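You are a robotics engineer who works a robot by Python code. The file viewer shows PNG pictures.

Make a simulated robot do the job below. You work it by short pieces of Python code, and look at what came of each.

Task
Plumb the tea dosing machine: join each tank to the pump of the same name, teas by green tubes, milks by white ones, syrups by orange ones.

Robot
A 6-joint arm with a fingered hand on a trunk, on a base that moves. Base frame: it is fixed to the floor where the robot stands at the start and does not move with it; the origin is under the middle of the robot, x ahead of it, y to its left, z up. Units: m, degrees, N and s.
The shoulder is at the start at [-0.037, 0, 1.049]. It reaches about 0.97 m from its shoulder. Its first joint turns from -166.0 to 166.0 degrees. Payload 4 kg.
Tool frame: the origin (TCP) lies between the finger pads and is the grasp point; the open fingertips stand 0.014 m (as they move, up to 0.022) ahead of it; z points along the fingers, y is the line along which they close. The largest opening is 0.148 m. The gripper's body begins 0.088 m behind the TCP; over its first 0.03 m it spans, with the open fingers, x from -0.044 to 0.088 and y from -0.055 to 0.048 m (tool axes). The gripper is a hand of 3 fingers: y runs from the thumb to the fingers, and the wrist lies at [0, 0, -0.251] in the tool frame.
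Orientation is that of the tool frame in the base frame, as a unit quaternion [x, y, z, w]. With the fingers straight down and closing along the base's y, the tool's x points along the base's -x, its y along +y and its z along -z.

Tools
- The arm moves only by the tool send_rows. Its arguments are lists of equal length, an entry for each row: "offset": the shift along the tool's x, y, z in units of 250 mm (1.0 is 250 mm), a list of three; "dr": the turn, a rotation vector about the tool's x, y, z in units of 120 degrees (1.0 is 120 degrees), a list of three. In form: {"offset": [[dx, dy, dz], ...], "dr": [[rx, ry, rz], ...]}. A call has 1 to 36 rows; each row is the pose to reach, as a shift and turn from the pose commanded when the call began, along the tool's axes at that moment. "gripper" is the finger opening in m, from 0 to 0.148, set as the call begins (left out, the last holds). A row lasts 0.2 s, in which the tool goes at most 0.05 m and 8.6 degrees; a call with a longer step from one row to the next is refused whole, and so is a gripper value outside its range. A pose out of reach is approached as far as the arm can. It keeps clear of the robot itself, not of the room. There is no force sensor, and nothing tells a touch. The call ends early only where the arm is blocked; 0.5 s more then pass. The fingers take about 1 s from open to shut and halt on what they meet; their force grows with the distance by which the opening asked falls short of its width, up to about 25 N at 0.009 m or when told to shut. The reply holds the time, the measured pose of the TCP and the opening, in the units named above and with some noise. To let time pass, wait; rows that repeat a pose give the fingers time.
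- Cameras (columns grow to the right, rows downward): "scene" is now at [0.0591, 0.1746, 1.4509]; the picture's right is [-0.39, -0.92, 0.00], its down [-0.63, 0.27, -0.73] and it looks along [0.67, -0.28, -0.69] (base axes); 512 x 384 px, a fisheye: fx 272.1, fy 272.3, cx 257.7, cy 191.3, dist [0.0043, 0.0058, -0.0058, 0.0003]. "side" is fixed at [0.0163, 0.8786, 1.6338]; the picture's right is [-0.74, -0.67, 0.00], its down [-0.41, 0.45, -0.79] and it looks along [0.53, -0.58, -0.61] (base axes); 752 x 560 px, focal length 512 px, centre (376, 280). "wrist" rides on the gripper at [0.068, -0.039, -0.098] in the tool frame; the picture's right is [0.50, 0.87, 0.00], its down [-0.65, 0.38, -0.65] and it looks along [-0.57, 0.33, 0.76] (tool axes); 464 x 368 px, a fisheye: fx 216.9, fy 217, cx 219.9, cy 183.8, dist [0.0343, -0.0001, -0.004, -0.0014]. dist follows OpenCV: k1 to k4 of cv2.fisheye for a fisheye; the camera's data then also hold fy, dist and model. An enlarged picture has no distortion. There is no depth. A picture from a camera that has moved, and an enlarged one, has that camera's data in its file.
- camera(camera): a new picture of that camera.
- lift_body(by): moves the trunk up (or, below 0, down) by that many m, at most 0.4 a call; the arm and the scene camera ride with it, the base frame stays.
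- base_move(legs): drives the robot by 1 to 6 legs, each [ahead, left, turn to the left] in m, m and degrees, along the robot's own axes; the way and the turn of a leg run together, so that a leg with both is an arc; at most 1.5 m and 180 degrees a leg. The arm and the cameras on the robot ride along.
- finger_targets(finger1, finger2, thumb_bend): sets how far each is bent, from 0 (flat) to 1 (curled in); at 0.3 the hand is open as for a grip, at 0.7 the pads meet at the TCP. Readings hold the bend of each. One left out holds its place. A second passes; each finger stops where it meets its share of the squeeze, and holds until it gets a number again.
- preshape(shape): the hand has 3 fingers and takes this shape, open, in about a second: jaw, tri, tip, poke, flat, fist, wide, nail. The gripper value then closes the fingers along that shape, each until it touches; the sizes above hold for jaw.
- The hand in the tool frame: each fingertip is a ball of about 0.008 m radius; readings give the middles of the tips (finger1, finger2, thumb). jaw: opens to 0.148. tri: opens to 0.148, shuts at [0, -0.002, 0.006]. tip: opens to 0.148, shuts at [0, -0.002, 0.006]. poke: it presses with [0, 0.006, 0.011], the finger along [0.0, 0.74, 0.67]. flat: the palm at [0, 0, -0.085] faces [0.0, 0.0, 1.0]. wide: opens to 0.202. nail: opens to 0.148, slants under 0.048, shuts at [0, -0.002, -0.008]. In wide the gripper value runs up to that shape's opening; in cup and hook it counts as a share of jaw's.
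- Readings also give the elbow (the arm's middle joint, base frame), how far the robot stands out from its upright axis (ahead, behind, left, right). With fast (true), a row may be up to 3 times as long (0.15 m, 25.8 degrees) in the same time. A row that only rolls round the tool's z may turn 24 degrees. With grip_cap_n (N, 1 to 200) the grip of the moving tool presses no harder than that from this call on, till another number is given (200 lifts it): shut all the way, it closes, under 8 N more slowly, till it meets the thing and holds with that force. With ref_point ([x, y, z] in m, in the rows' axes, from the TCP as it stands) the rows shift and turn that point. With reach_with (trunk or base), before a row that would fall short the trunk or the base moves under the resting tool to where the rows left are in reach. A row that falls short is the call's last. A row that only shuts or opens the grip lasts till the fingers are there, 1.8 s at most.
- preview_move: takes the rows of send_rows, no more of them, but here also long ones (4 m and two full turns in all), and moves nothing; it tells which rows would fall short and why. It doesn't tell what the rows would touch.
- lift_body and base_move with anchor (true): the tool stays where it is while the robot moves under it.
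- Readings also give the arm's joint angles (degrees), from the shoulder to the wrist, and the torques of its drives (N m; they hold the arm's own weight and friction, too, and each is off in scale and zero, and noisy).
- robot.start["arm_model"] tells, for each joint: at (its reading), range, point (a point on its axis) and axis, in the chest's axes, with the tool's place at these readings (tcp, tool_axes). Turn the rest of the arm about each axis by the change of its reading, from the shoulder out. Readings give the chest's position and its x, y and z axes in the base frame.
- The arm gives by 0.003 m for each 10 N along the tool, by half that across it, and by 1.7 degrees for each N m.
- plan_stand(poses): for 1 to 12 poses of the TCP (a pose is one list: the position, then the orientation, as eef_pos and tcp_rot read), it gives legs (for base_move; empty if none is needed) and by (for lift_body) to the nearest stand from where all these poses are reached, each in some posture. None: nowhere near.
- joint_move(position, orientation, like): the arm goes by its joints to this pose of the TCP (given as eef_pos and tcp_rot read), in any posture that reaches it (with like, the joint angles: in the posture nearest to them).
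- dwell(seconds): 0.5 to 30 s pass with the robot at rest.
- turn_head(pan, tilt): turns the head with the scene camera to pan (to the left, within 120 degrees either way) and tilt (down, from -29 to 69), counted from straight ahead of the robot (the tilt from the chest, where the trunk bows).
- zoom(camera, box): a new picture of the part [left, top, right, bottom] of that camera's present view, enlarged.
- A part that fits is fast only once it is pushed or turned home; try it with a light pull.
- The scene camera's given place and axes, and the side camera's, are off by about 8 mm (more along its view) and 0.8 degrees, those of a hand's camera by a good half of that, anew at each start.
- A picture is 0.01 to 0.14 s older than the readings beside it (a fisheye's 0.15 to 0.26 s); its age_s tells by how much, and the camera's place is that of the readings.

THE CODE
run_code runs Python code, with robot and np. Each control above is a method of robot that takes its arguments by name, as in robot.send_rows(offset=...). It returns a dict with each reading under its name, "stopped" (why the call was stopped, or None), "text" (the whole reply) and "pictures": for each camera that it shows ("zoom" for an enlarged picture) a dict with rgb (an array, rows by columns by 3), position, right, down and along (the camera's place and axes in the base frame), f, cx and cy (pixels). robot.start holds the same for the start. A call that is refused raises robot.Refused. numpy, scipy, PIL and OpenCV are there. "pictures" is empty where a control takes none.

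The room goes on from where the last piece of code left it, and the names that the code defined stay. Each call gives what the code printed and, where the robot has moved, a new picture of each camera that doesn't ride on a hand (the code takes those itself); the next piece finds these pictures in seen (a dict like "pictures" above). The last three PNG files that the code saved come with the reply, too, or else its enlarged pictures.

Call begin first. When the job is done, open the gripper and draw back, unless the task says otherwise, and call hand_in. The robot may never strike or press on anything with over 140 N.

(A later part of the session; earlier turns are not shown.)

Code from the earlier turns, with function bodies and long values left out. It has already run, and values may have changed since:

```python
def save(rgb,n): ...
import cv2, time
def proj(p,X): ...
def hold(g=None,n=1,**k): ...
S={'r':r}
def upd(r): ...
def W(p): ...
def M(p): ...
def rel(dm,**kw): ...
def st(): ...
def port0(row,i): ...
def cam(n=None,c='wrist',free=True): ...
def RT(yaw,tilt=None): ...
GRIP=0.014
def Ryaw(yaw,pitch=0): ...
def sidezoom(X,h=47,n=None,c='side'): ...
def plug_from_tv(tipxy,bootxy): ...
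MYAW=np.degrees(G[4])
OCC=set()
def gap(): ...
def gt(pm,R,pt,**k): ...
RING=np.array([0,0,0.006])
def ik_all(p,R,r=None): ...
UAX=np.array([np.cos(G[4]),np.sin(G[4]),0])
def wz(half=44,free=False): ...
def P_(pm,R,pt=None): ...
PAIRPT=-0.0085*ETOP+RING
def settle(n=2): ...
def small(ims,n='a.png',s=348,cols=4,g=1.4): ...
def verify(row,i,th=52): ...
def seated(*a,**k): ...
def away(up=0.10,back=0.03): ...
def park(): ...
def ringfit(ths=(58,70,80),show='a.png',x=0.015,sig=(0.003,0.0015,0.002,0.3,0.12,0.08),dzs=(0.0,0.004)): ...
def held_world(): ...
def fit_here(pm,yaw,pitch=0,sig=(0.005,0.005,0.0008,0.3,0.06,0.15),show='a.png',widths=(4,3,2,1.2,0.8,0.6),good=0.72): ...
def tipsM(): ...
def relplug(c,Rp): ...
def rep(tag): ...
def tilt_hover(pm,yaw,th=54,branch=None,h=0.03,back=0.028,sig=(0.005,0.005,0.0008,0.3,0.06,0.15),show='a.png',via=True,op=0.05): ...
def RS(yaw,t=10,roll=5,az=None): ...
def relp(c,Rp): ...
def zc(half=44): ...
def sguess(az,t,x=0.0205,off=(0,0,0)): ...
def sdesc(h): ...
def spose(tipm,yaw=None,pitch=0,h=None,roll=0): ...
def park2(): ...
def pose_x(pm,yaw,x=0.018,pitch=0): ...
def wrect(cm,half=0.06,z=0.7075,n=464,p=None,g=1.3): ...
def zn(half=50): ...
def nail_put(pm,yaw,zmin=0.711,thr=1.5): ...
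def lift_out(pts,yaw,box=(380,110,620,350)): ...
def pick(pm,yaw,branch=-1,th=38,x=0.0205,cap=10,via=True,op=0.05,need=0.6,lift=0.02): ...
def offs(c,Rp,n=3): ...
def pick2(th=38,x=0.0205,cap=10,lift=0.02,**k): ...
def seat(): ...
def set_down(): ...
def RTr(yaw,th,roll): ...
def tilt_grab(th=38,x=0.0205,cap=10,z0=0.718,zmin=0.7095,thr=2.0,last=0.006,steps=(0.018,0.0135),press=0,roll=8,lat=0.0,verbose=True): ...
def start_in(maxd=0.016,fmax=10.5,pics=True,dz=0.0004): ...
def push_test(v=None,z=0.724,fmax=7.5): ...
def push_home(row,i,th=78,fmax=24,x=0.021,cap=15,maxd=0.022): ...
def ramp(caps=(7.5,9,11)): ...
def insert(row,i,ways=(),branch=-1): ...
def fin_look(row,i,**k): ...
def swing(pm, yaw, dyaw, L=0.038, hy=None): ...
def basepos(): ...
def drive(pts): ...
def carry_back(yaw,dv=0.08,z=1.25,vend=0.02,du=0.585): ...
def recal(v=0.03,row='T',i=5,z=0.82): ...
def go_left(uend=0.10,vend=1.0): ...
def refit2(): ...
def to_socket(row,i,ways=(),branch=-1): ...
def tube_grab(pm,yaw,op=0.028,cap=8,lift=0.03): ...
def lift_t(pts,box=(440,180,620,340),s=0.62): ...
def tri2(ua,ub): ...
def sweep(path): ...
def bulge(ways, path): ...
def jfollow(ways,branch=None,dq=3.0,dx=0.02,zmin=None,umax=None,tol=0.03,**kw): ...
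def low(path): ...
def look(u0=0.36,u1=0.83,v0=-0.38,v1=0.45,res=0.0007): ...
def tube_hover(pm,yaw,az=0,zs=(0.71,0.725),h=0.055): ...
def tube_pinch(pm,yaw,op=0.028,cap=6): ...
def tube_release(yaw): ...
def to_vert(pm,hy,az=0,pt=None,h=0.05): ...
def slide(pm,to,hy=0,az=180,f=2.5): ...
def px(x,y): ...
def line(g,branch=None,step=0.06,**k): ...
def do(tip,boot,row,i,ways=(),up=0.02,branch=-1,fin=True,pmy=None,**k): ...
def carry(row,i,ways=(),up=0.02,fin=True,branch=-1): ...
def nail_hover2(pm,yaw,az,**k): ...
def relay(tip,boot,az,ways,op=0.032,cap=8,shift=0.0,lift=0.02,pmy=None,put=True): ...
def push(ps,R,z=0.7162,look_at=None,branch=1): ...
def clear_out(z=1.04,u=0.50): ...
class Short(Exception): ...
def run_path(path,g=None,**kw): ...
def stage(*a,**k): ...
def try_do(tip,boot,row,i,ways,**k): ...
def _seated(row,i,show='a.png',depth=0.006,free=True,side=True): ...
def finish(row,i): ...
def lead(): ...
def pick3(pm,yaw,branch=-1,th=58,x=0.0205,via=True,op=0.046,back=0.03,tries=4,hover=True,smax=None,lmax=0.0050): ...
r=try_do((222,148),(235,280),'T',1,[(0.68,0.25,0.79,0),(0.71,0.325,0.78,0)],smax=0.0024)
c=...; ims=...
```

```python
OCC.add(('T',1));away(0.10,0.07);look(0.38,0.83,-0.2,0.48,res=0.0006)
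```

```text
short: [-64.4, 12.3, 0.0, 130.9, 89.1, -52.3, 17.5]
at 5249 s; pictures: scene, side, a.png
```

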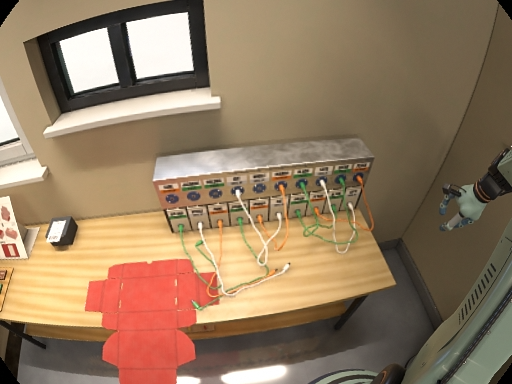

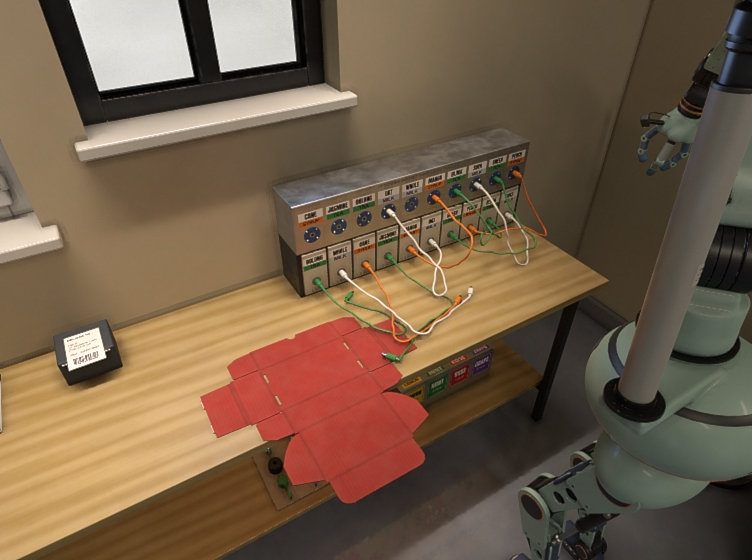

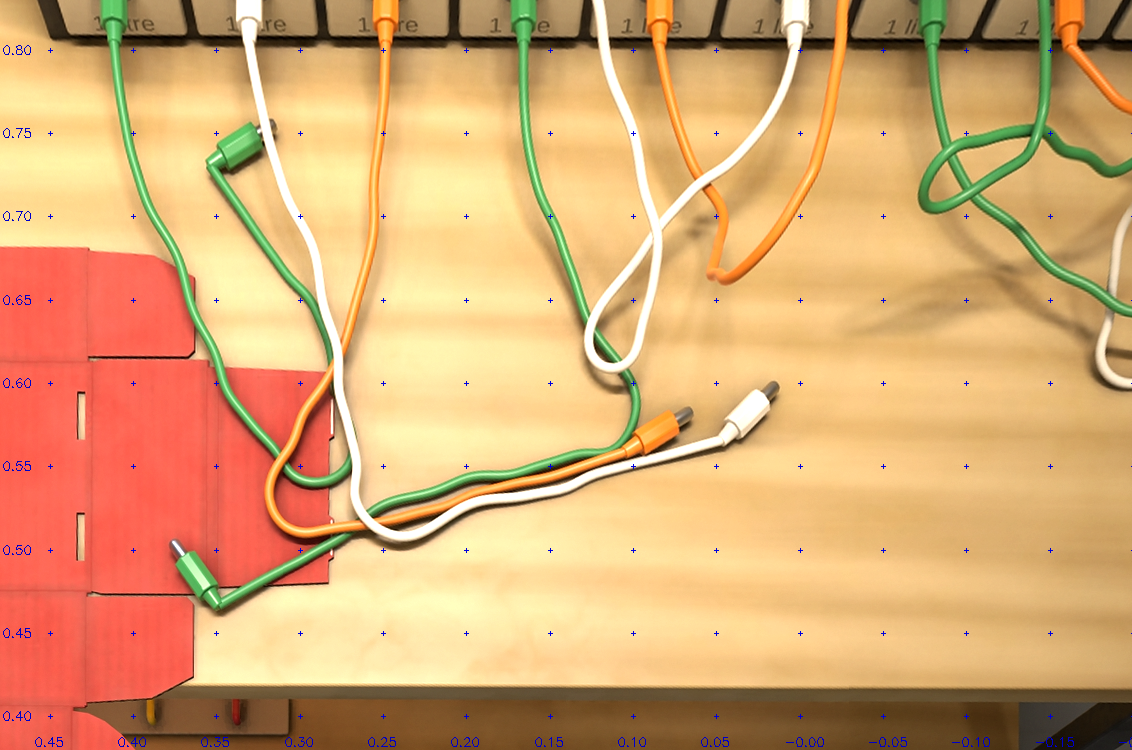

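```python
print(PAIRPT,RING,GRIP)
print(plug_from_tv((778,384),(724,437)),plug_from_tv((692,411),(625,451)))
```

```text
[-0.0074 -0.0042  0.006 ] [0.    0.    0.006] 0.014
(array([0.5805, 0.0326, 0.712 ]), np.float64(-45.535458985564574)) (array([0.5691, 0.0888, 0.712 ]), np.float64(-59.162168055312854))
at 5249 s; pictures: none, as the robot has not moved
```

```python
pm,yaw=plug_from_tv((778,384),(724,437));d=M(Ryaw(yaw)[:,0]);R=RT(yaw,57)
for q in [(*pm,yaw),(0.55,0.04,0.80,-35),(0.55,0.07,0.90,-15),(0.65,0.091,0.925,0),(0.715,0.091,0.907,0)]:
    print([np.round(s_).tolist() for s_ in ik_all(*P_(q[:3],RT(q[3],59),PAIRPT)) if s_[5]<0])
clear_out();upd(hold(0.04,n=1));stage(pm-0.045*d,R,PAIRPT,-1);line(P_(pm-0.07*d+[0,0,0.09],R,PAIRPT),-1)
tilt_hover(pm,yaw,th=58,branch=-1,via=False,show=None,op=0.04,back=0.03);ims=list(S['ims'])
small(ims+[wrect((0.575,0.05),0.085,0.712)],s=464,g=1)
```

```text
[[-23.0, 74.0, 0.0, 102.0, 68.0, -61.0, 60.0]]
[[-23.0, 60.0, 0.0, 123.0, 56.0, -65.0, 66.0]]
[[-20.0, 42.0, 0.0, 138.0, 34.0, -64.0, 62.0]]
[[-10.0, 40.0, 0.0, 126.0, 12.0, -50.0, 57.0]]
[[-9.0, 46.0, 0.0, 113.0, 12.0, -43.0, 55.0]]
plug [0.5786 0.0326 0.7124] [-45.7  -3. ] {'x': [-1.3, -1.4, 0.4, -14.5, 3.0, 0.3], 'inl': 81, 'n': 102, 'mad': 0.111}
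at 5259 s; pictures: scene, side, a.png
```

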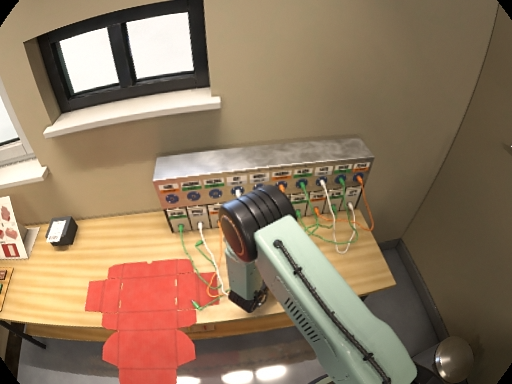

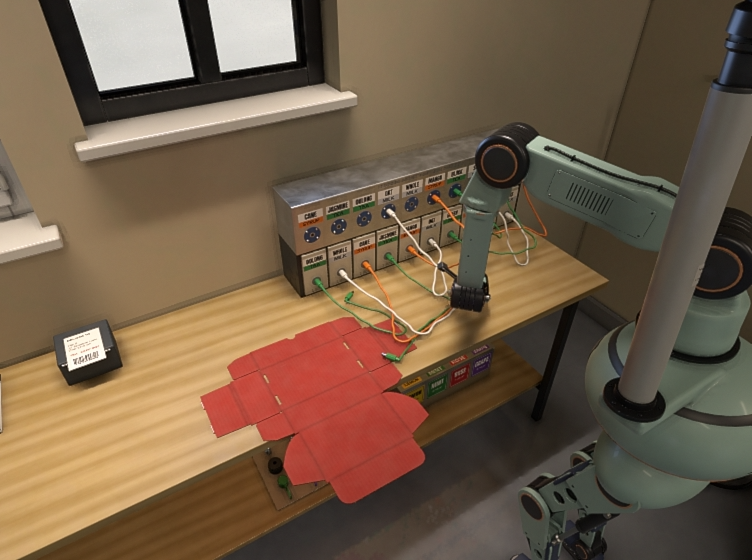

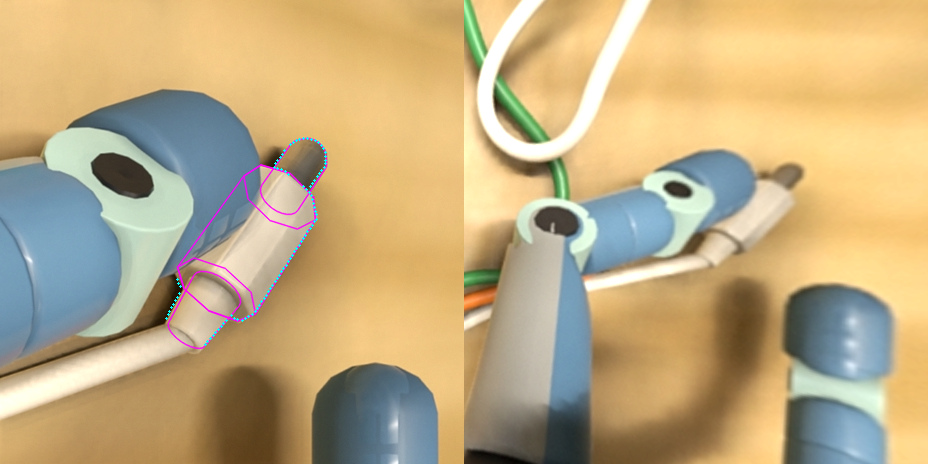

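```python
ok=pick3(pm,yaw,hover=False,via=False,smax=0.002);print(ok)
```

```text
shut [-0.3  0.8  2.4] 0.0138 [[-18.6, -9.5, 11.0], [-20.2, 11.4, 10.4], [-16.2, 0.1, 20.7]] 20.9
eff tilt 70.3 side 1.0 tip [ 0.5 -0.4 38.8] fingers [[-18.4, -5.8, 6.7], [-18.2, 5.5, 7.4], [-14.6, 0.6, 16.7]] {'x': [-2.2, 0.2, -2.6, 10.9, 0.4, 1.0], 'inl': 13, 'n': 55, 'mad': 0.466} 0.0001
held False 11.3 seat 7.1
plug [0.5777 0.0359 0.7136] [-40.8  -3.9] {'x': [-3.0, 2.0, 0.4, 12.7, 5.8, 2.5], 'inl': 97, 'n': 106, 'mad': 0.07}
shut [-0.5  0.3 -1.8] 0.0018 [[-17.0, -8.2, 10.5], [-19.4, 9.0, 9.2], [-14.7, 2.0, 18.0]] 17.4
eff tilt 58.8 side -0.5 tip [ 9.   4.7 38.4] fingers [[-20.6, -6.5, 5.2], [-20.6, 6.5, 4.6], [-15.8, 0.1, 13.2]] {'x': [0.2, -0.0, -0.2, 1.3, -1.2, -0.5], 'inl': 6, 'n': 66, 'mad': 0.343} 0.0001
held False 13.0 seat 4.9
plug [0.5782 0.0362 0.714 ] [-33.6  -3.7] {'x': [0.1, 0.5, 0.4, -4.3, 3.5, 7.3], 'inl': 96, 'n': 106, 'mad': 0.069}
shut [ 1.3  2.  -5.3] 0.0008 [[-17.0, -11.0, 8.1], [-18.6, 8.1, 7.8], [-13.0, 0.0, 16.8]] 19.4
eff tilt 59.0 side 1.5 tip [11.   5.1 38. ] fingers [[-21.0, -7.3, 3.0], [-20.1, 7.0, 3.4], [-15.4, -1.4, 11.3]] {'x': [0.1, 0.3, -1.1, -6.1, -1.0, 1.4], 'inl': 3, 'n': 68, 'mad': 0.404} 0.0
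held False 14.3 seat 3.2
plug [0.5782 0.0375 0.714 ] [-30.2  -4. ] {'x': [-0.7, 1.1, 0.0, -1.9, 4.0, 3.4], 'inl': 99, 'n': 113, 'mad': 0.068}
shut [ 1.7  0.6 -4.9] 0.003 [[-17.7, -12.5, 7.2], [-17.1, 8.2, 8.3], [-12.3, 0.4, 16.1]] 20.8
eff tilt 69.1 side 0.8 tip [ 2.2  1.4 37.3] fingers [[-19.2, -6.4, 5.3], [-17.3, 6.5, 5.1], [-14.5, 0.6, 14.3]] {'x': [-2.2, -0.0, -0.6, -12.4, -1.0, 0.7], 'inl': 11, 'n': 42, 'mad': 0.131} 0.0008
held False 13.0 seat 5.2
False
at 5317 s; pictures: scene, side, a.png
```

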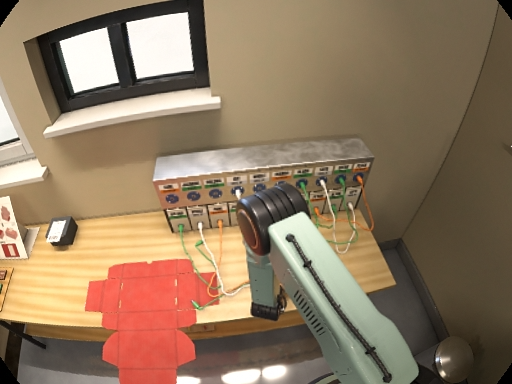

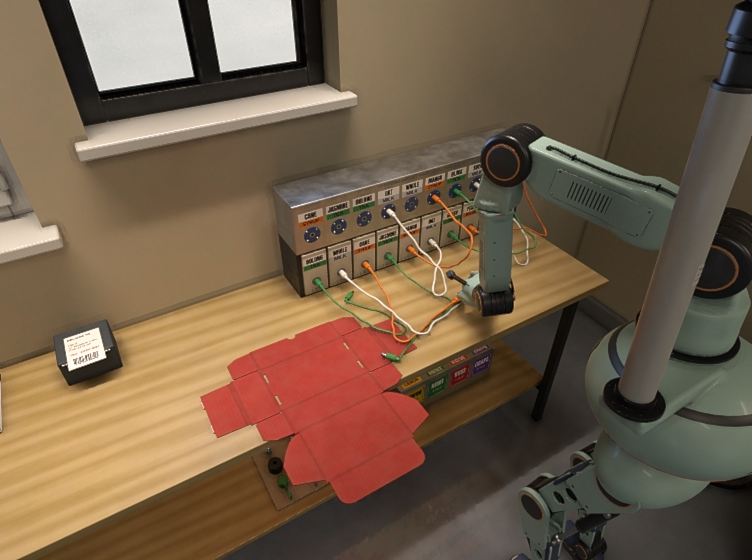

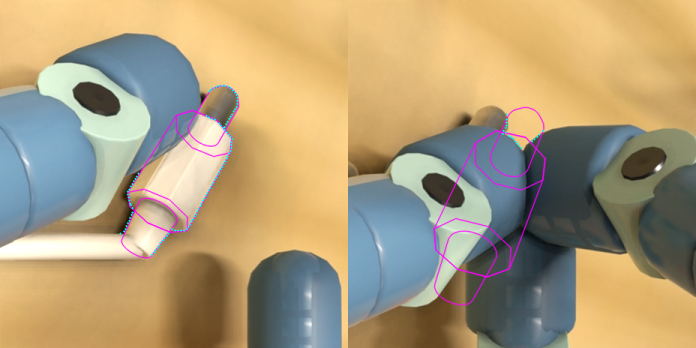

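```python
rel((0,0,0.02),step=0.007);upd(hold(0.046,n=2));rel((-0.03,0,0.05),step=0.015);look(0.40,0.72,-0.12,0.32,res=0.0004)
```

```text
Traceback (most recent call last):
  File "code233", line 38, in look
    clear_out();stage((0.48,-0.38,1.07),RT(0,15),np.zeros(3),1,z=1.07);settle();topview(u0,u1,v0,v1,res=res)
    ~~~~~~~~~^^
  File "code275", line 9, in clear_out
    if path: jfollow(path,None,dq=3.8,dx=0.04)
             ~~~~~~~^^^^^^^^^^^^^^^^^^^^^^^^^^
  File "code233", line 11, in jfollow
    path,Q=jpath(ways,branch,dq,dx);P=np.array([M(p+R@[0,0,0.035]) for p,R in path])
           ~~~~~^^^^^^^^^^^^^^^^^^^
  File "code64", line 21, in jpath
    if not sols: raise RuntimeError('no IK for way %d at %s: %s'%(k,M(p),ik_all(p,R)))
                 ^^^^^^^^^^^^^^^^^^^^^^^^^^^^^^^^^^^^^^^^^^^^^^^^^^^^^^^^^^^^^^^^^^^^^
RuntimeError: no IK for way 6 at [0.5052 0.0407 1.0113]: []
at 5320 s; pictures: scene, side
```

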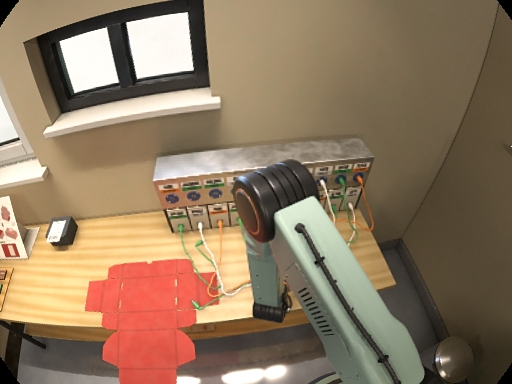

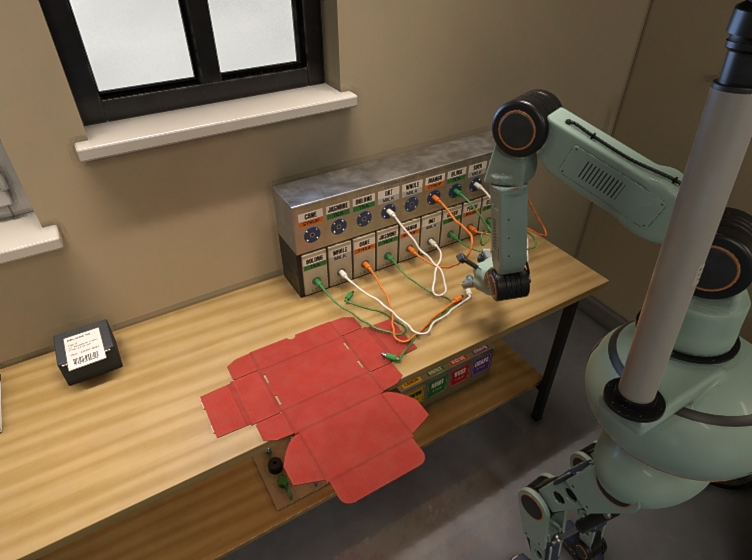

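```python
st()
p,R=S['cmd'];m=M(p)
jfollow([(W((0.535,m[1],0.90)),R),(W((0.55,m[1],1.04)),RT(-30,45))],None,dq=3.8,dx=0.04)
look(0.40,0.72,-0.12,0.32,res=0.0004)
```

```text
t 5320.1 M [0.5422 0.0409 0.8112] q [-21.2, 59.5, 0.0, 126.9, 46.5, -66.6, 70.1] w 0.0467 err [0.31 0.23 0.52] [-0.05  0.07  0.23]
at 5327 s; pictures: scene, side, a.png
```

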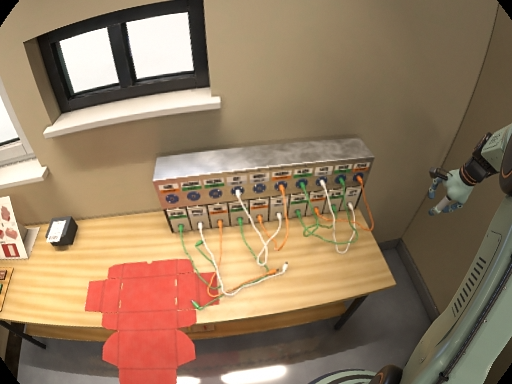

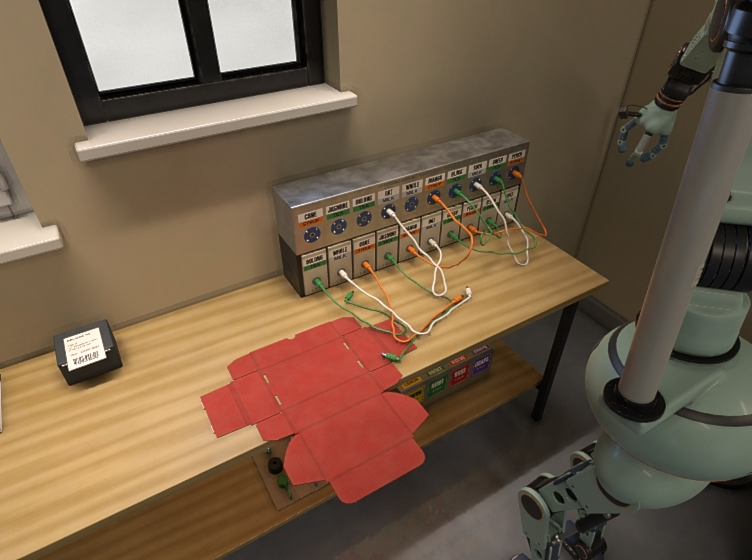

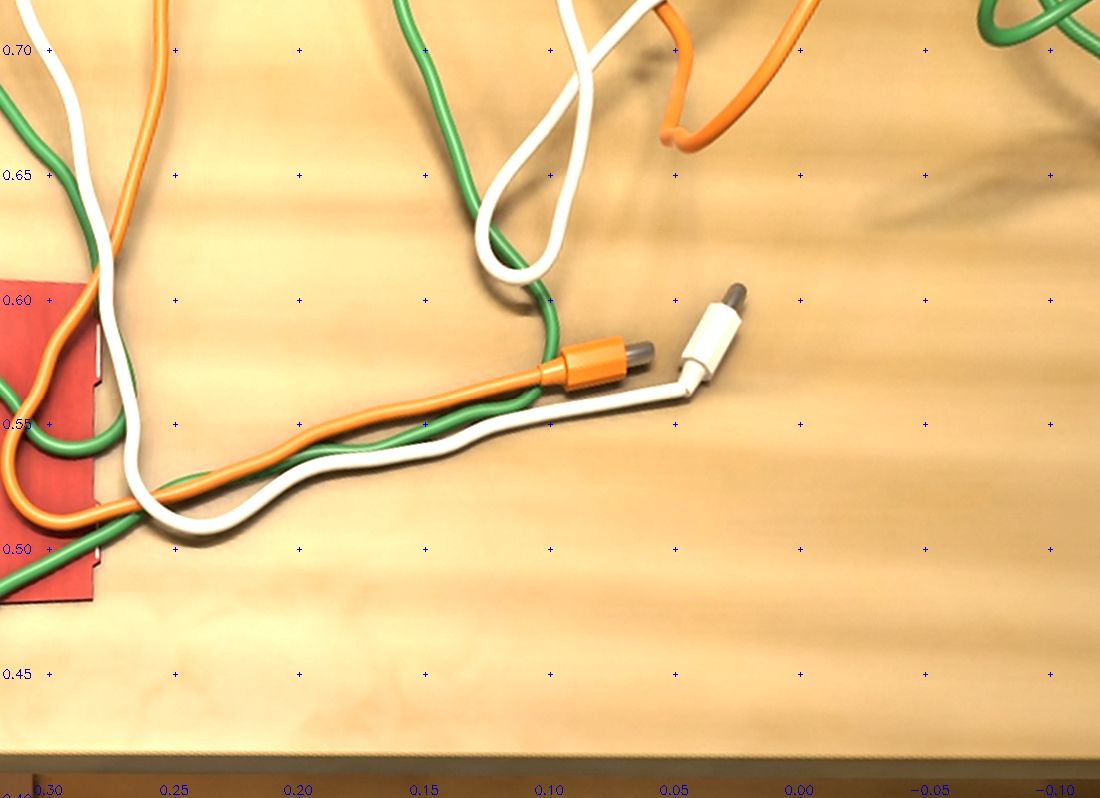

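```python
zs=sidezoom(W((0.63,0.05,0.78)),120);save(zs['rgb'],'a.png');print(zs['rgb'].shape)
```

```text
(560, 752, 3)
at 5327 s; pictures: a.png
```

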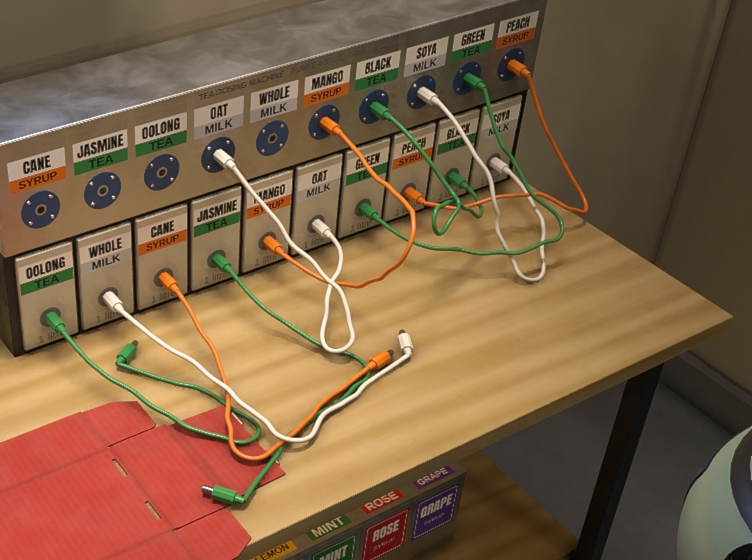

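```python
sc=cam(c='scene');C=np.array(sc['position']);im=np.ascontiguousarray(zs['rgb'].copy())
for P0 in [(0.662,0.046,0.712),(0.61,0.112,0.712)]:
    X0=W(P0)
    for z in np.arange(0.72,0.92,0.02):
        t=(z-C[2])/(X0[2]-C[2]);X=C+t*(X0-C);uv=proj(zs,X);print(M(X).round(3),np.round(uv));cv2.circle(im,tuple(int(x) for x in uv),2,(0,0,255),-1)
save(im,'a.png')
```

```text
[0.657 0.048 0.72 ] [361. 309.]
[0.645 0.052 0.74 ] [366. 303.]
[0.632 0.055 0.76 ] [371. 296.]
[0.62  0.059 0.78 ] [377. 289.]
[0.607 0.063 0.8  ] [382. 282.]
[0.595 0.067 0.82 ] [388. 275.]
[0.582 0.071 0.84 ] [394. 267.]
[0.57  0.075 0.86 ] [400. 259.]
[0.557 0.079 0.88 ] [407. 251.]
[0.545 0.083 0.9  ] [414. 243.]
[0.532 0.087 0.92 ] [420. 234.]
[0.605 0.113 0.72 ] [344. 349.]
[0.594 0.115 0.74 ] [349. 342.]
[0.583 0.118 0.76 ] [355. 335.]
[0.572 0.12  0.78 ] [361. 327.]
[0.56  0.123 0.8  ] [367. 319.]
[0.549 0.125 0.82 ] [373. 311.]
[0.538 0.127 0.84 ] [379. 303.]
[0.527 0.13  0.86 ] [386. 294.]
[0.515 0.132 0.88 ] [393. 286.]
[0.504 0.135 0.9  ] [400. 276.]
[0.493 0.137 0.92 ] [408. 267.]
at 5327 s; pictures: a.png
```

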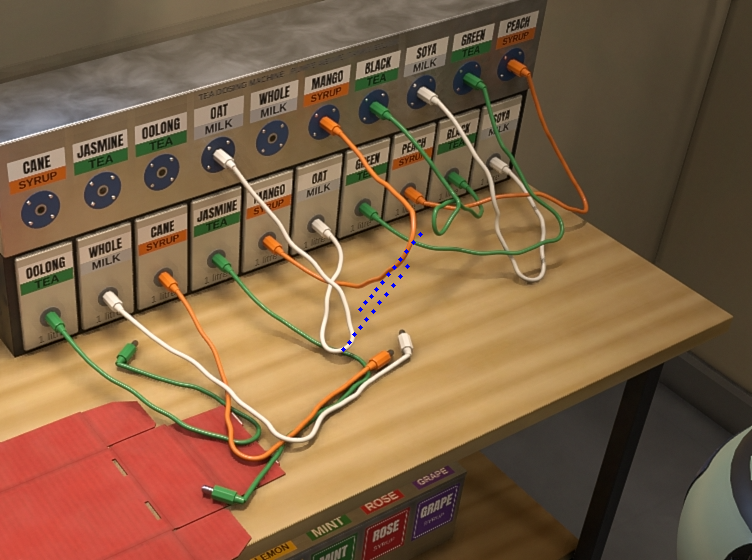

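```python
pm=np.array([0.5782,0.0375,0.712]);yaw=-29;R=RT(yaw,38)
upd(hold(0.04,n=1));stage(np.array([0.49,0.03,0.8]),R,PAIRPT,-1);line(P_((0.49,0.04,0.82),R,PAIRPT),-1);line(P_((0.53,0.05,0.76),R,PAIRPT),-1)
tilt_hover(pm,yaw,th=38,branch=-1,via=False,show=None,op=0.044,back=0.02);ims=list(S['ims'])
small(ims+[wrect((0.575,0.05),0.085,0.712)],s=464,g=1)
```

```text
plug [0.5805 0.0375 0.7126] [-30.7  -4.5] {'x': [2.0, 1.1, 0.6, -2.0, 4.6, -1.6], 'inl': 104, 'n': 134, 'mad': 0.116}
at 5339 s; pictures: scene, side, a.png
```

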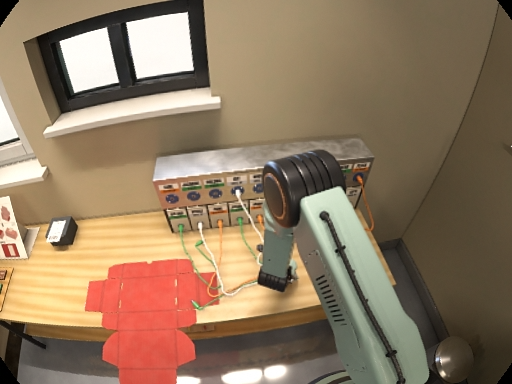

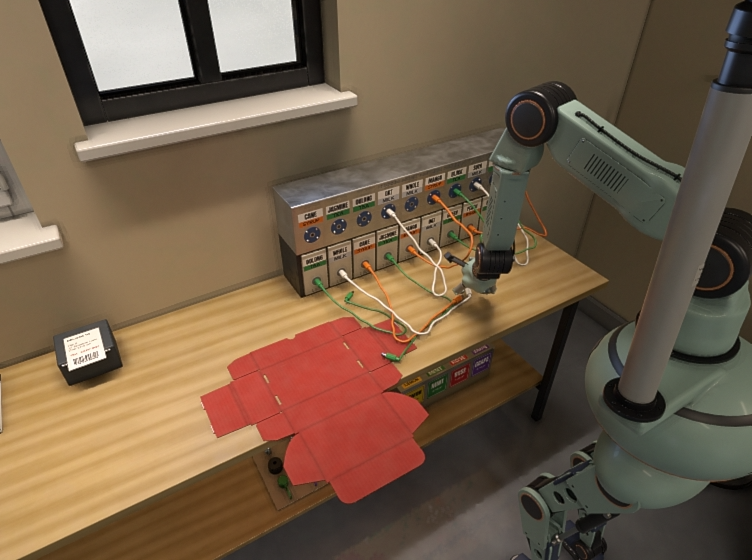

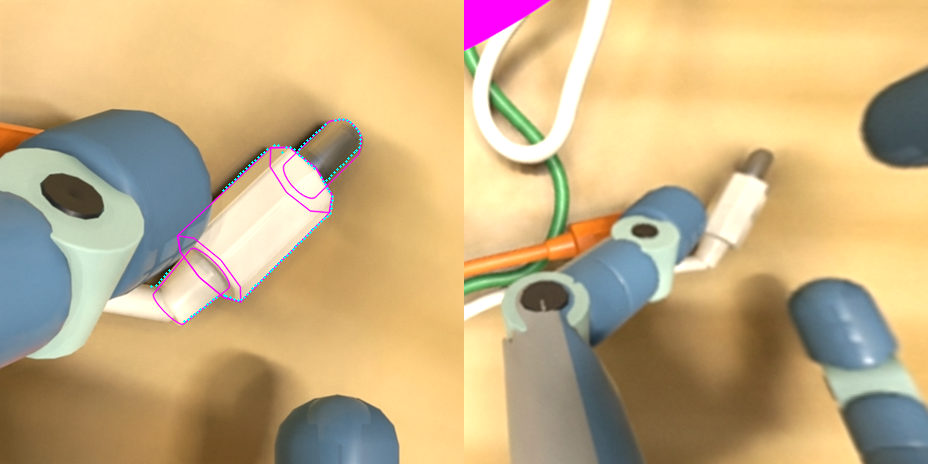

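```python
tilt_grab(th=38,x=0.009,cap=5.5,roll=2,steps=(0.018,),last=0.0,verbose=True)
ims=[wz()['rgb']];rel((0,0,0.004),step=0.002);print(gap());ims.append(wz()['rgb'])
small(ims,s=464,g=1)
```

```text
[(0.7132, 1.4), (0.7124, 4.1)] [[-10.9, -14.4, 2.0], [-11.5, 17.1, 4.1], [10.1, 0.5, 21.3]]
0.018 (0.711, 5.6) [[-8.7, -11.7, 3.3], [-9.4, 14.1, 3.2], [4.9, 0.2, 15.6]]
shut [-0.1  1.1  4.3] 0.0159 [[-8.7, -11.7, 3.3], [-9.4, 14.1, 3.2], [2.4, 1.3, 13.7]] 25.7
26.7
at 5357 s; pictures: scene, side, a.png
```

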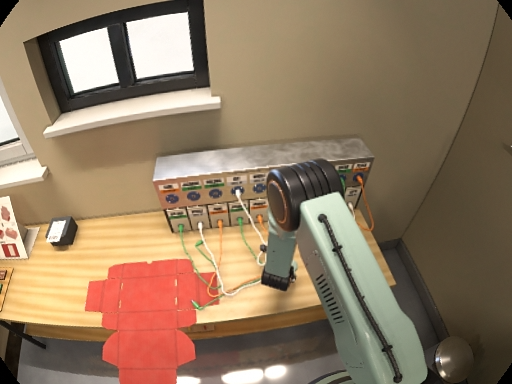

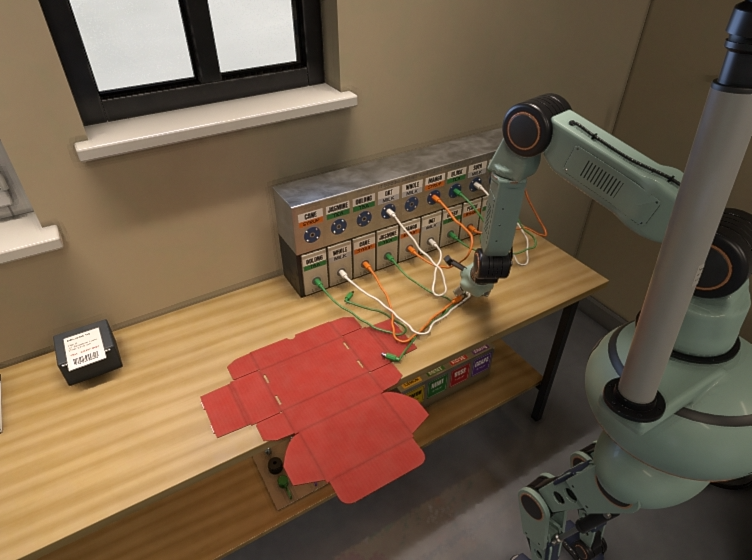

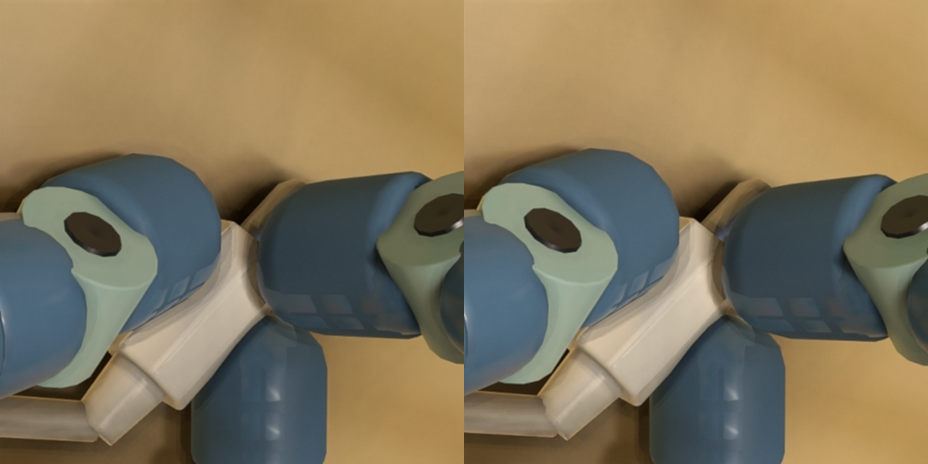

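```python
z=M(S['cmd'][0]+S['cmd'][1]@PAIRPT)[2];print(z)
jfollow([P_((0.565,0.018,z+0.001),RTr(-45,38,2),PAIRPT),P_((0.535,-0.005,z+0.001),RTr(-68,38,2),PAIRPT)],-1,dq=1.5,dx=0.008)
upd(hold(n=2));print(gap());ims=[wz()['rgb']]
rel((0,0,-0.003),step=0.002);upd(hold(0.022,n=2));upd(hold(0.034,n=2));rel((0,0,0.03),step=0.007);upd(hold(0.044,n=2))
fit_here((0.533,0.0,0.712),-68,show=None);small(ims+S['ims']+[wrect((0.54,0.03),0.1,0.712)],s=464,g=1)
```

```text
0.7149999876600951
27.3
plug [0.5399 0.0093 0.7157] [-102.    0.] {'x': [1.0, 10.5, -0.2, -20.7, -6.8, -33.5], 'inl': 91, 'n': 97, 'mad': 0.044}
at 5367 s; pictures: scene, side, a.png
```

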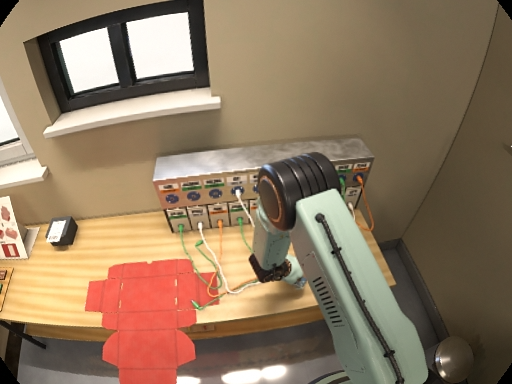

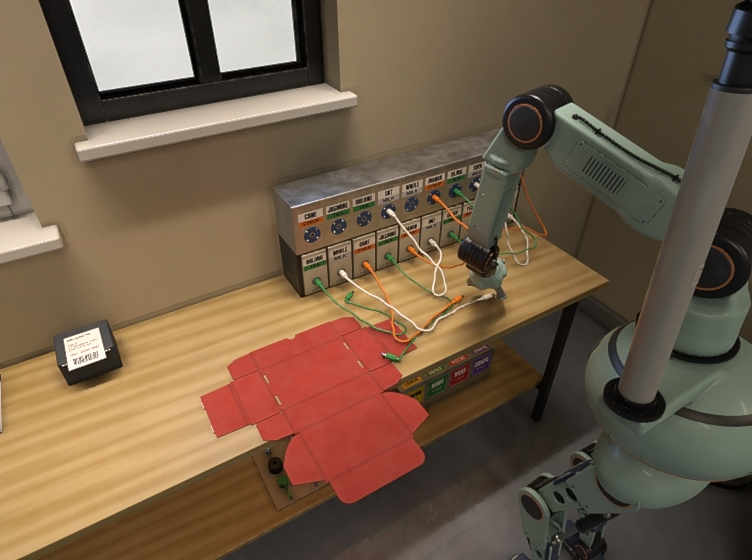

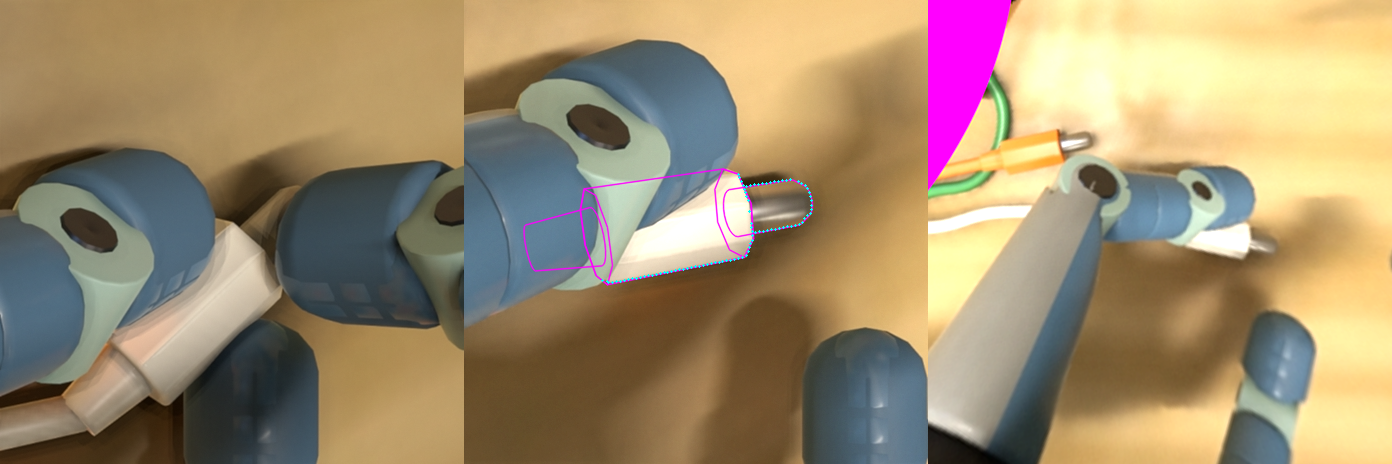

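```python
for q in [(0.495,0.005,0.713,-90),(0.495,0.005,0.713,-100),(0.495,0.005,0.713,-75),(0.49,0.02,0.76,-80),(0.49,0.10,0.80,-50),(0.52,0.17,0.86,-25),(0.56,0.16,0.93,-10),(0.65,0.10,0.935,0)]:
    print(q,[np.round(s_).tolist() for s_ in ik_all(*P_(q[:3],RT(q[3],59),PAIRPT)) if s_[5]<0])
Rp=Ryaw(-78);S['tp']=(W((0.5375,0.008,0.7125))+0.014*Rp[:,0],Rp)
tilt_grab(th=38,x=0.014,cap=5.5,roll=2,steps=(0.018,),last=0.0,verbose=True)
ims=[wz()['rgb']];rel((0,0,0.003),step=0.002);print(gap())
if gap()>22:
    z=M(S['cmd'][0]+S['cmd'][1]@PAIRPT)[2]
    jfollow([P_((0.495,0.008,z+0.001),RTr(-80,38,2),PAIRPT)],-1,dq=1.5,dx=0.008)
    upd(hold(n=2));print(gap());ims+=[wz()['rgb']];rel((0,0,-0.003),step=0.002)
upd(hold(0.022,n=2));upd(hold(0.034,n=2));rel((0,0,0.03),step=0.007);upd(hold(0.044,n=2))
fit_here((0.497,0.008,0.712),-92,show=None);small(S['ims']+[wrect((0.52,0.05),0.1,0.712)]+ims[-1:],s=464,g=1)
```

```text
(0.495, 0.005, 0.713, -90) [[-23.0, 76.0, 0.0, 88.0, 118.0, -66.0, 49.0]]
(0.495, 0.005, 0.713, -100) [[-21.0, 78.0, 0.0, 80.0, 127.0, -70.0, 45.0]]
(0.495, 0.005, 0.713, -75) [[-25.0, 74.0, 0.0, 99.0, 101.0, -62.0, 57.0]]
(0.49, 0.02, 0.76, -80) [[-27.0, 68.0, 0.0, 100.0, 110.0, -63.0, 53.0]]
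(0.49, 0.1, 0.8, -50) [[-38.0, 61.0, 0.0, 117.0, 87.0, -62.0, 61.0]]
(0.52, 0.17, 0.86, -25) [[-40.0, 51.0, 0.0, 126.0, 66.0, -62.0, 59.0]]
(0.56, 0.16, 0.93, -10) [[-31.0, 38.0, 0.0, 134.0, 43.0, -58.0, 55.0]]
(0.65, 0.1, 0.935, 0) [[-12.0, 38.0, 0.0, 126.0, 14.0, -48.0, 56.0]]
[(0.714, -0.1), (0.7132, 2.9)] [[-14.4, -15.9, 3.3], [-15.0, 16.6, 3.4], [7.1, 0.7, 19.2]]
0.018 (0.7111, 4.1) [[-14.7, -13.2, 3.0], [-14.4, 14.7, 2.8], [2.6, 0.3, 16.3]]
shut [0.6 0.3 2.4] 0.015 [[-13.8, -10.2, 2.6], [-13.6, 14.0, 2.9], [-2.7, 1.8, 14.2]] 24.2
25.1
25.1
plug [0.4931 0.025  0.7123] [-87.1  -0.8] {'x': [-2.8, -4.5, 0.3, -28.9, -0.4, 5.0], 'inl': 23, 'n': 139, 'mad': 0.217}
at 5392 s; pictures: scene, side, a.png
```

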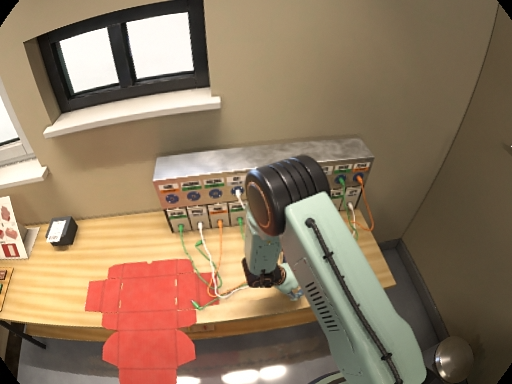

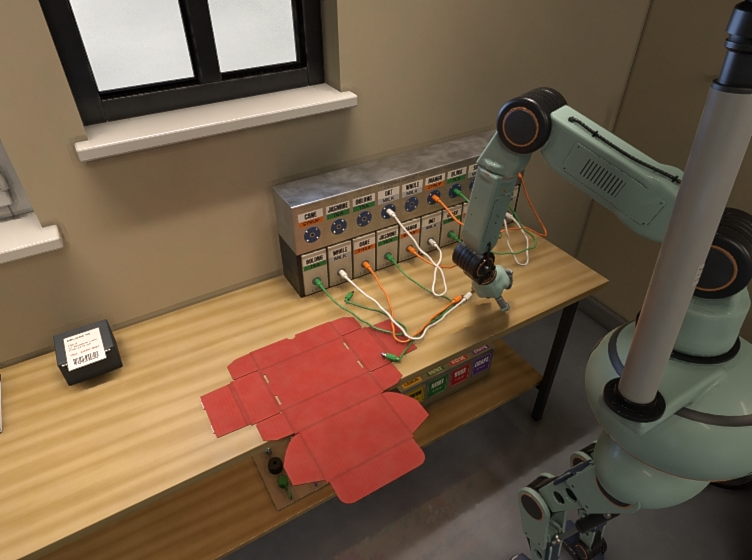

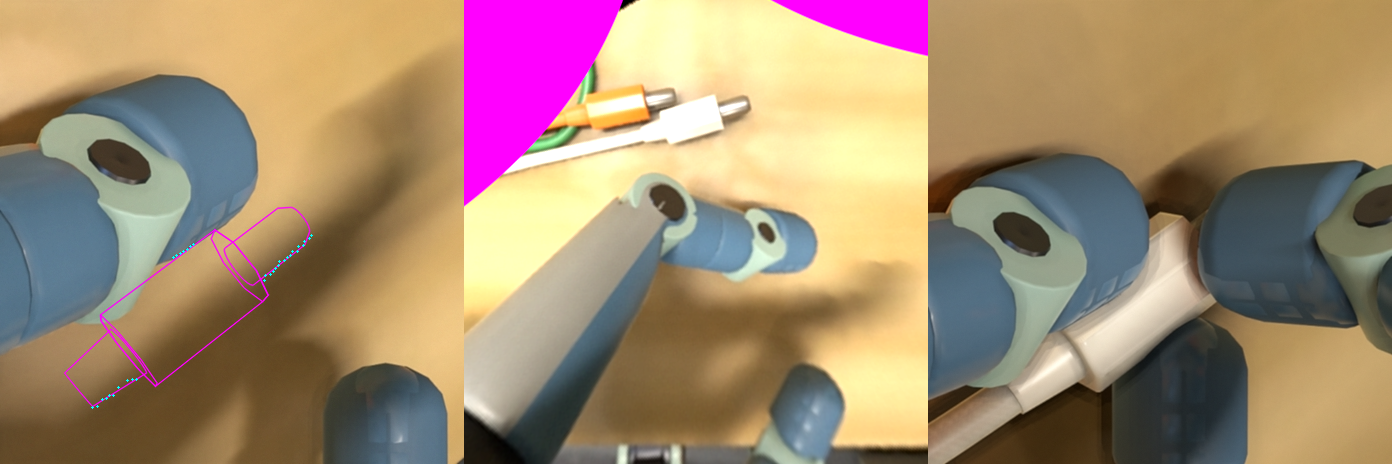

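```python
pm=np.array([0.567,0.053,0.712]);yaw=-76
line(P_((0.525,0.04,0.755),RT(-66,38),PAIRPT),-1)
line(P_((0.555,0.052,0.748),RT(-66,38),PAIRPT),-1);settle(2)
fit_here(pm,yaw,show=None)
small(S['ims']+[wrect((0.56,0.05),0.07,0.712)],s=464,g=1)
```

```text
plug [0.5672 0.0541 0.7122] [-73.3   1.6] {'x': [-1.1, 0.4, 0.2, 1.7, -1.6, 2.8], 'inl': 56, 'n': 81, 'mad': 0.184}
at 5394 s; pictures: scene, side, a.png
```

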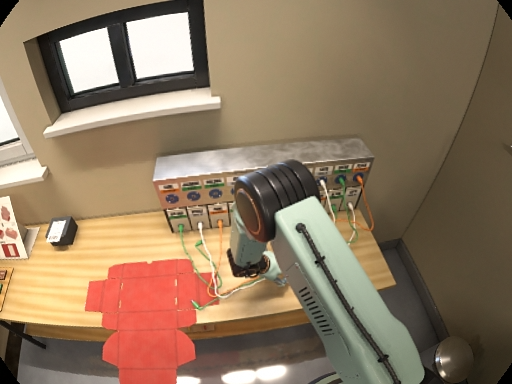

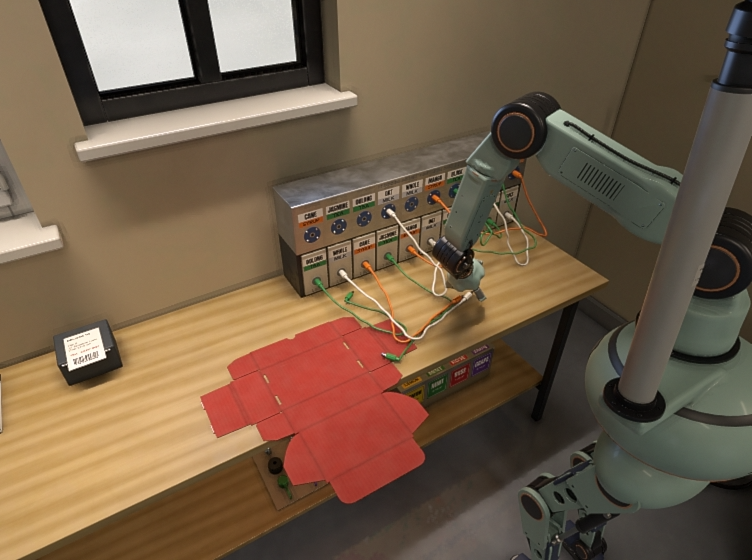

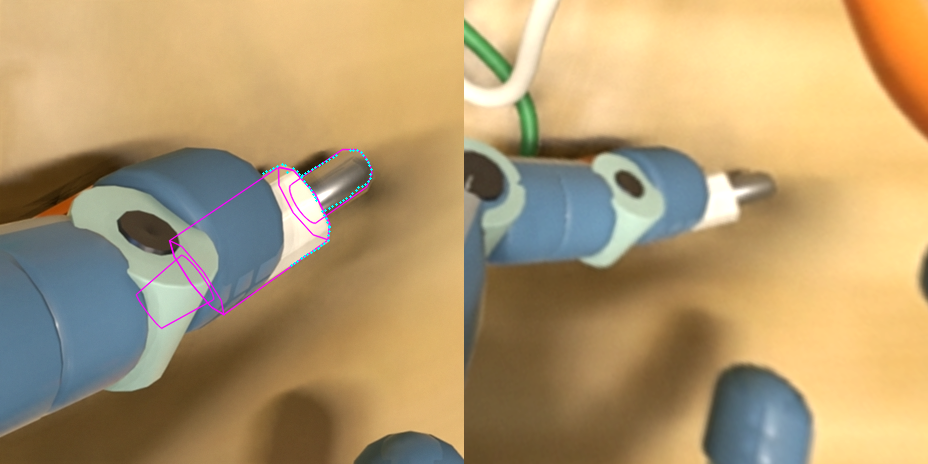

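```python
p=cam();print(M(np.array(p['position'])));zs=sidezoom(W((0.60,0.05,0.80)),70);sc=sidezoom(W((0.60,0.05,0.80)),50,c='scene')
save(np.hstack([cv2.resize(p['rgb'],(580,460)),cv2.resize(zs['rgb'],(618,460)),cv2.resize(sc['rgb'],(613,460))]),'a.png')
```

```text
[0.6012 0.1079 0.8494]
at 5394 s; pictures: a.png
```

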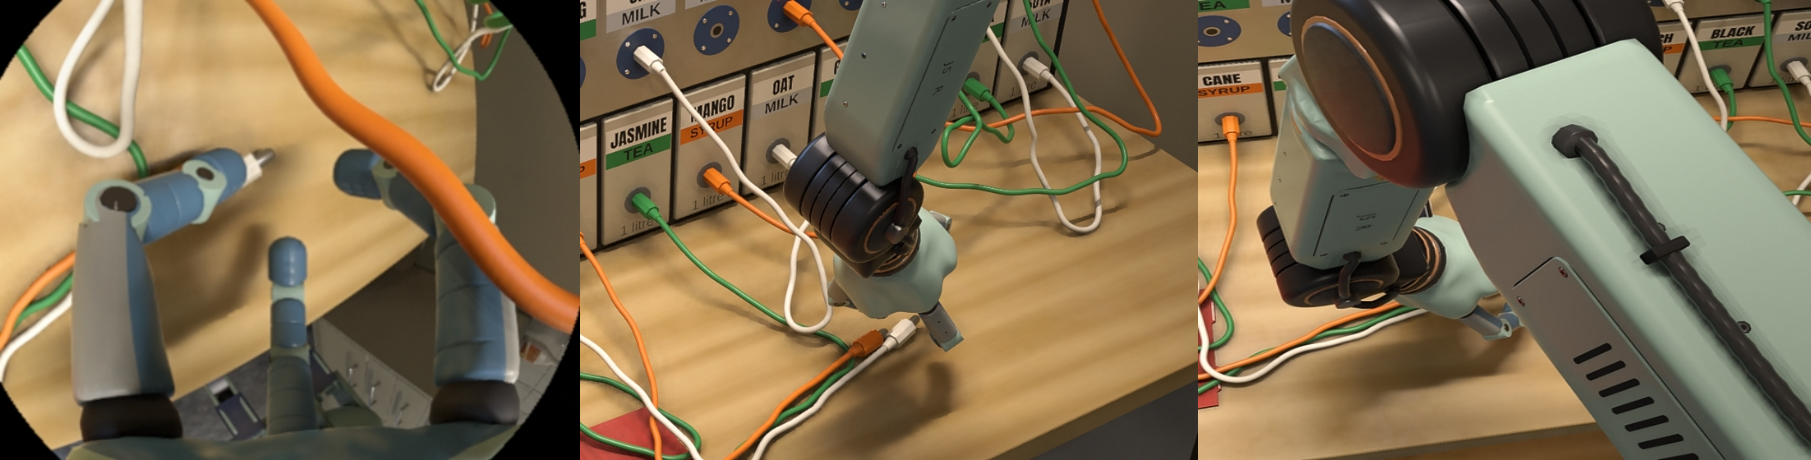

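```python
c,Rp0=S['tp'];Rp=Ryaw(-69);S['tp']=(c,Rp)
tilt_grab(th=38,x=0.006,cap=5.5,roll=2,steps=(0.018,),last=0.0,verbose=True)
ims=[wz()['rgb']];rel((0,0,0.002),step=0.002);print(gap())
if gap()>21:
    z=M(S['cmd'][0]+S['cmd'][1]@PAIRPT)[2];print(z)
    jfollow([P_((0.53,0.025,z+0.001),RTr(-75,38,2),PAIRPT),P_((0.495,0.012,z+0.001),RTr(-90,38,2),PAIRPT)],-1,dq=1.5,dx=0.008)
    upd(hold(n=2));print(gap());ims+=[wz()['rgb']]
small(ims+[cam()['rgb'][:,48:416]],s=464,g=1)
```

```text
[(0.714, 0.7), (0.7132, 2.3)] [[-6.5, -15.1, 0.0], [-6.4, 17.7, 1.5], [15.6, 1.3, 18.4]]
0.018 (0.7104, 5.0) [[-4.4, -12.7, 1.5], [-6.6, 14.8, 2.0], [12.9, 0.9, 16.4]]
shut [1.4 0.8 3. ] 0.0167 [[-4.8, -12.3, 2.0], [-5.5, 13.6, 2.1], [6.2, 0.7, 13.4]] 26.6
27.0
0.7124002166805531
27.4
at 5416 s; pictures: scene, side, a.png
```

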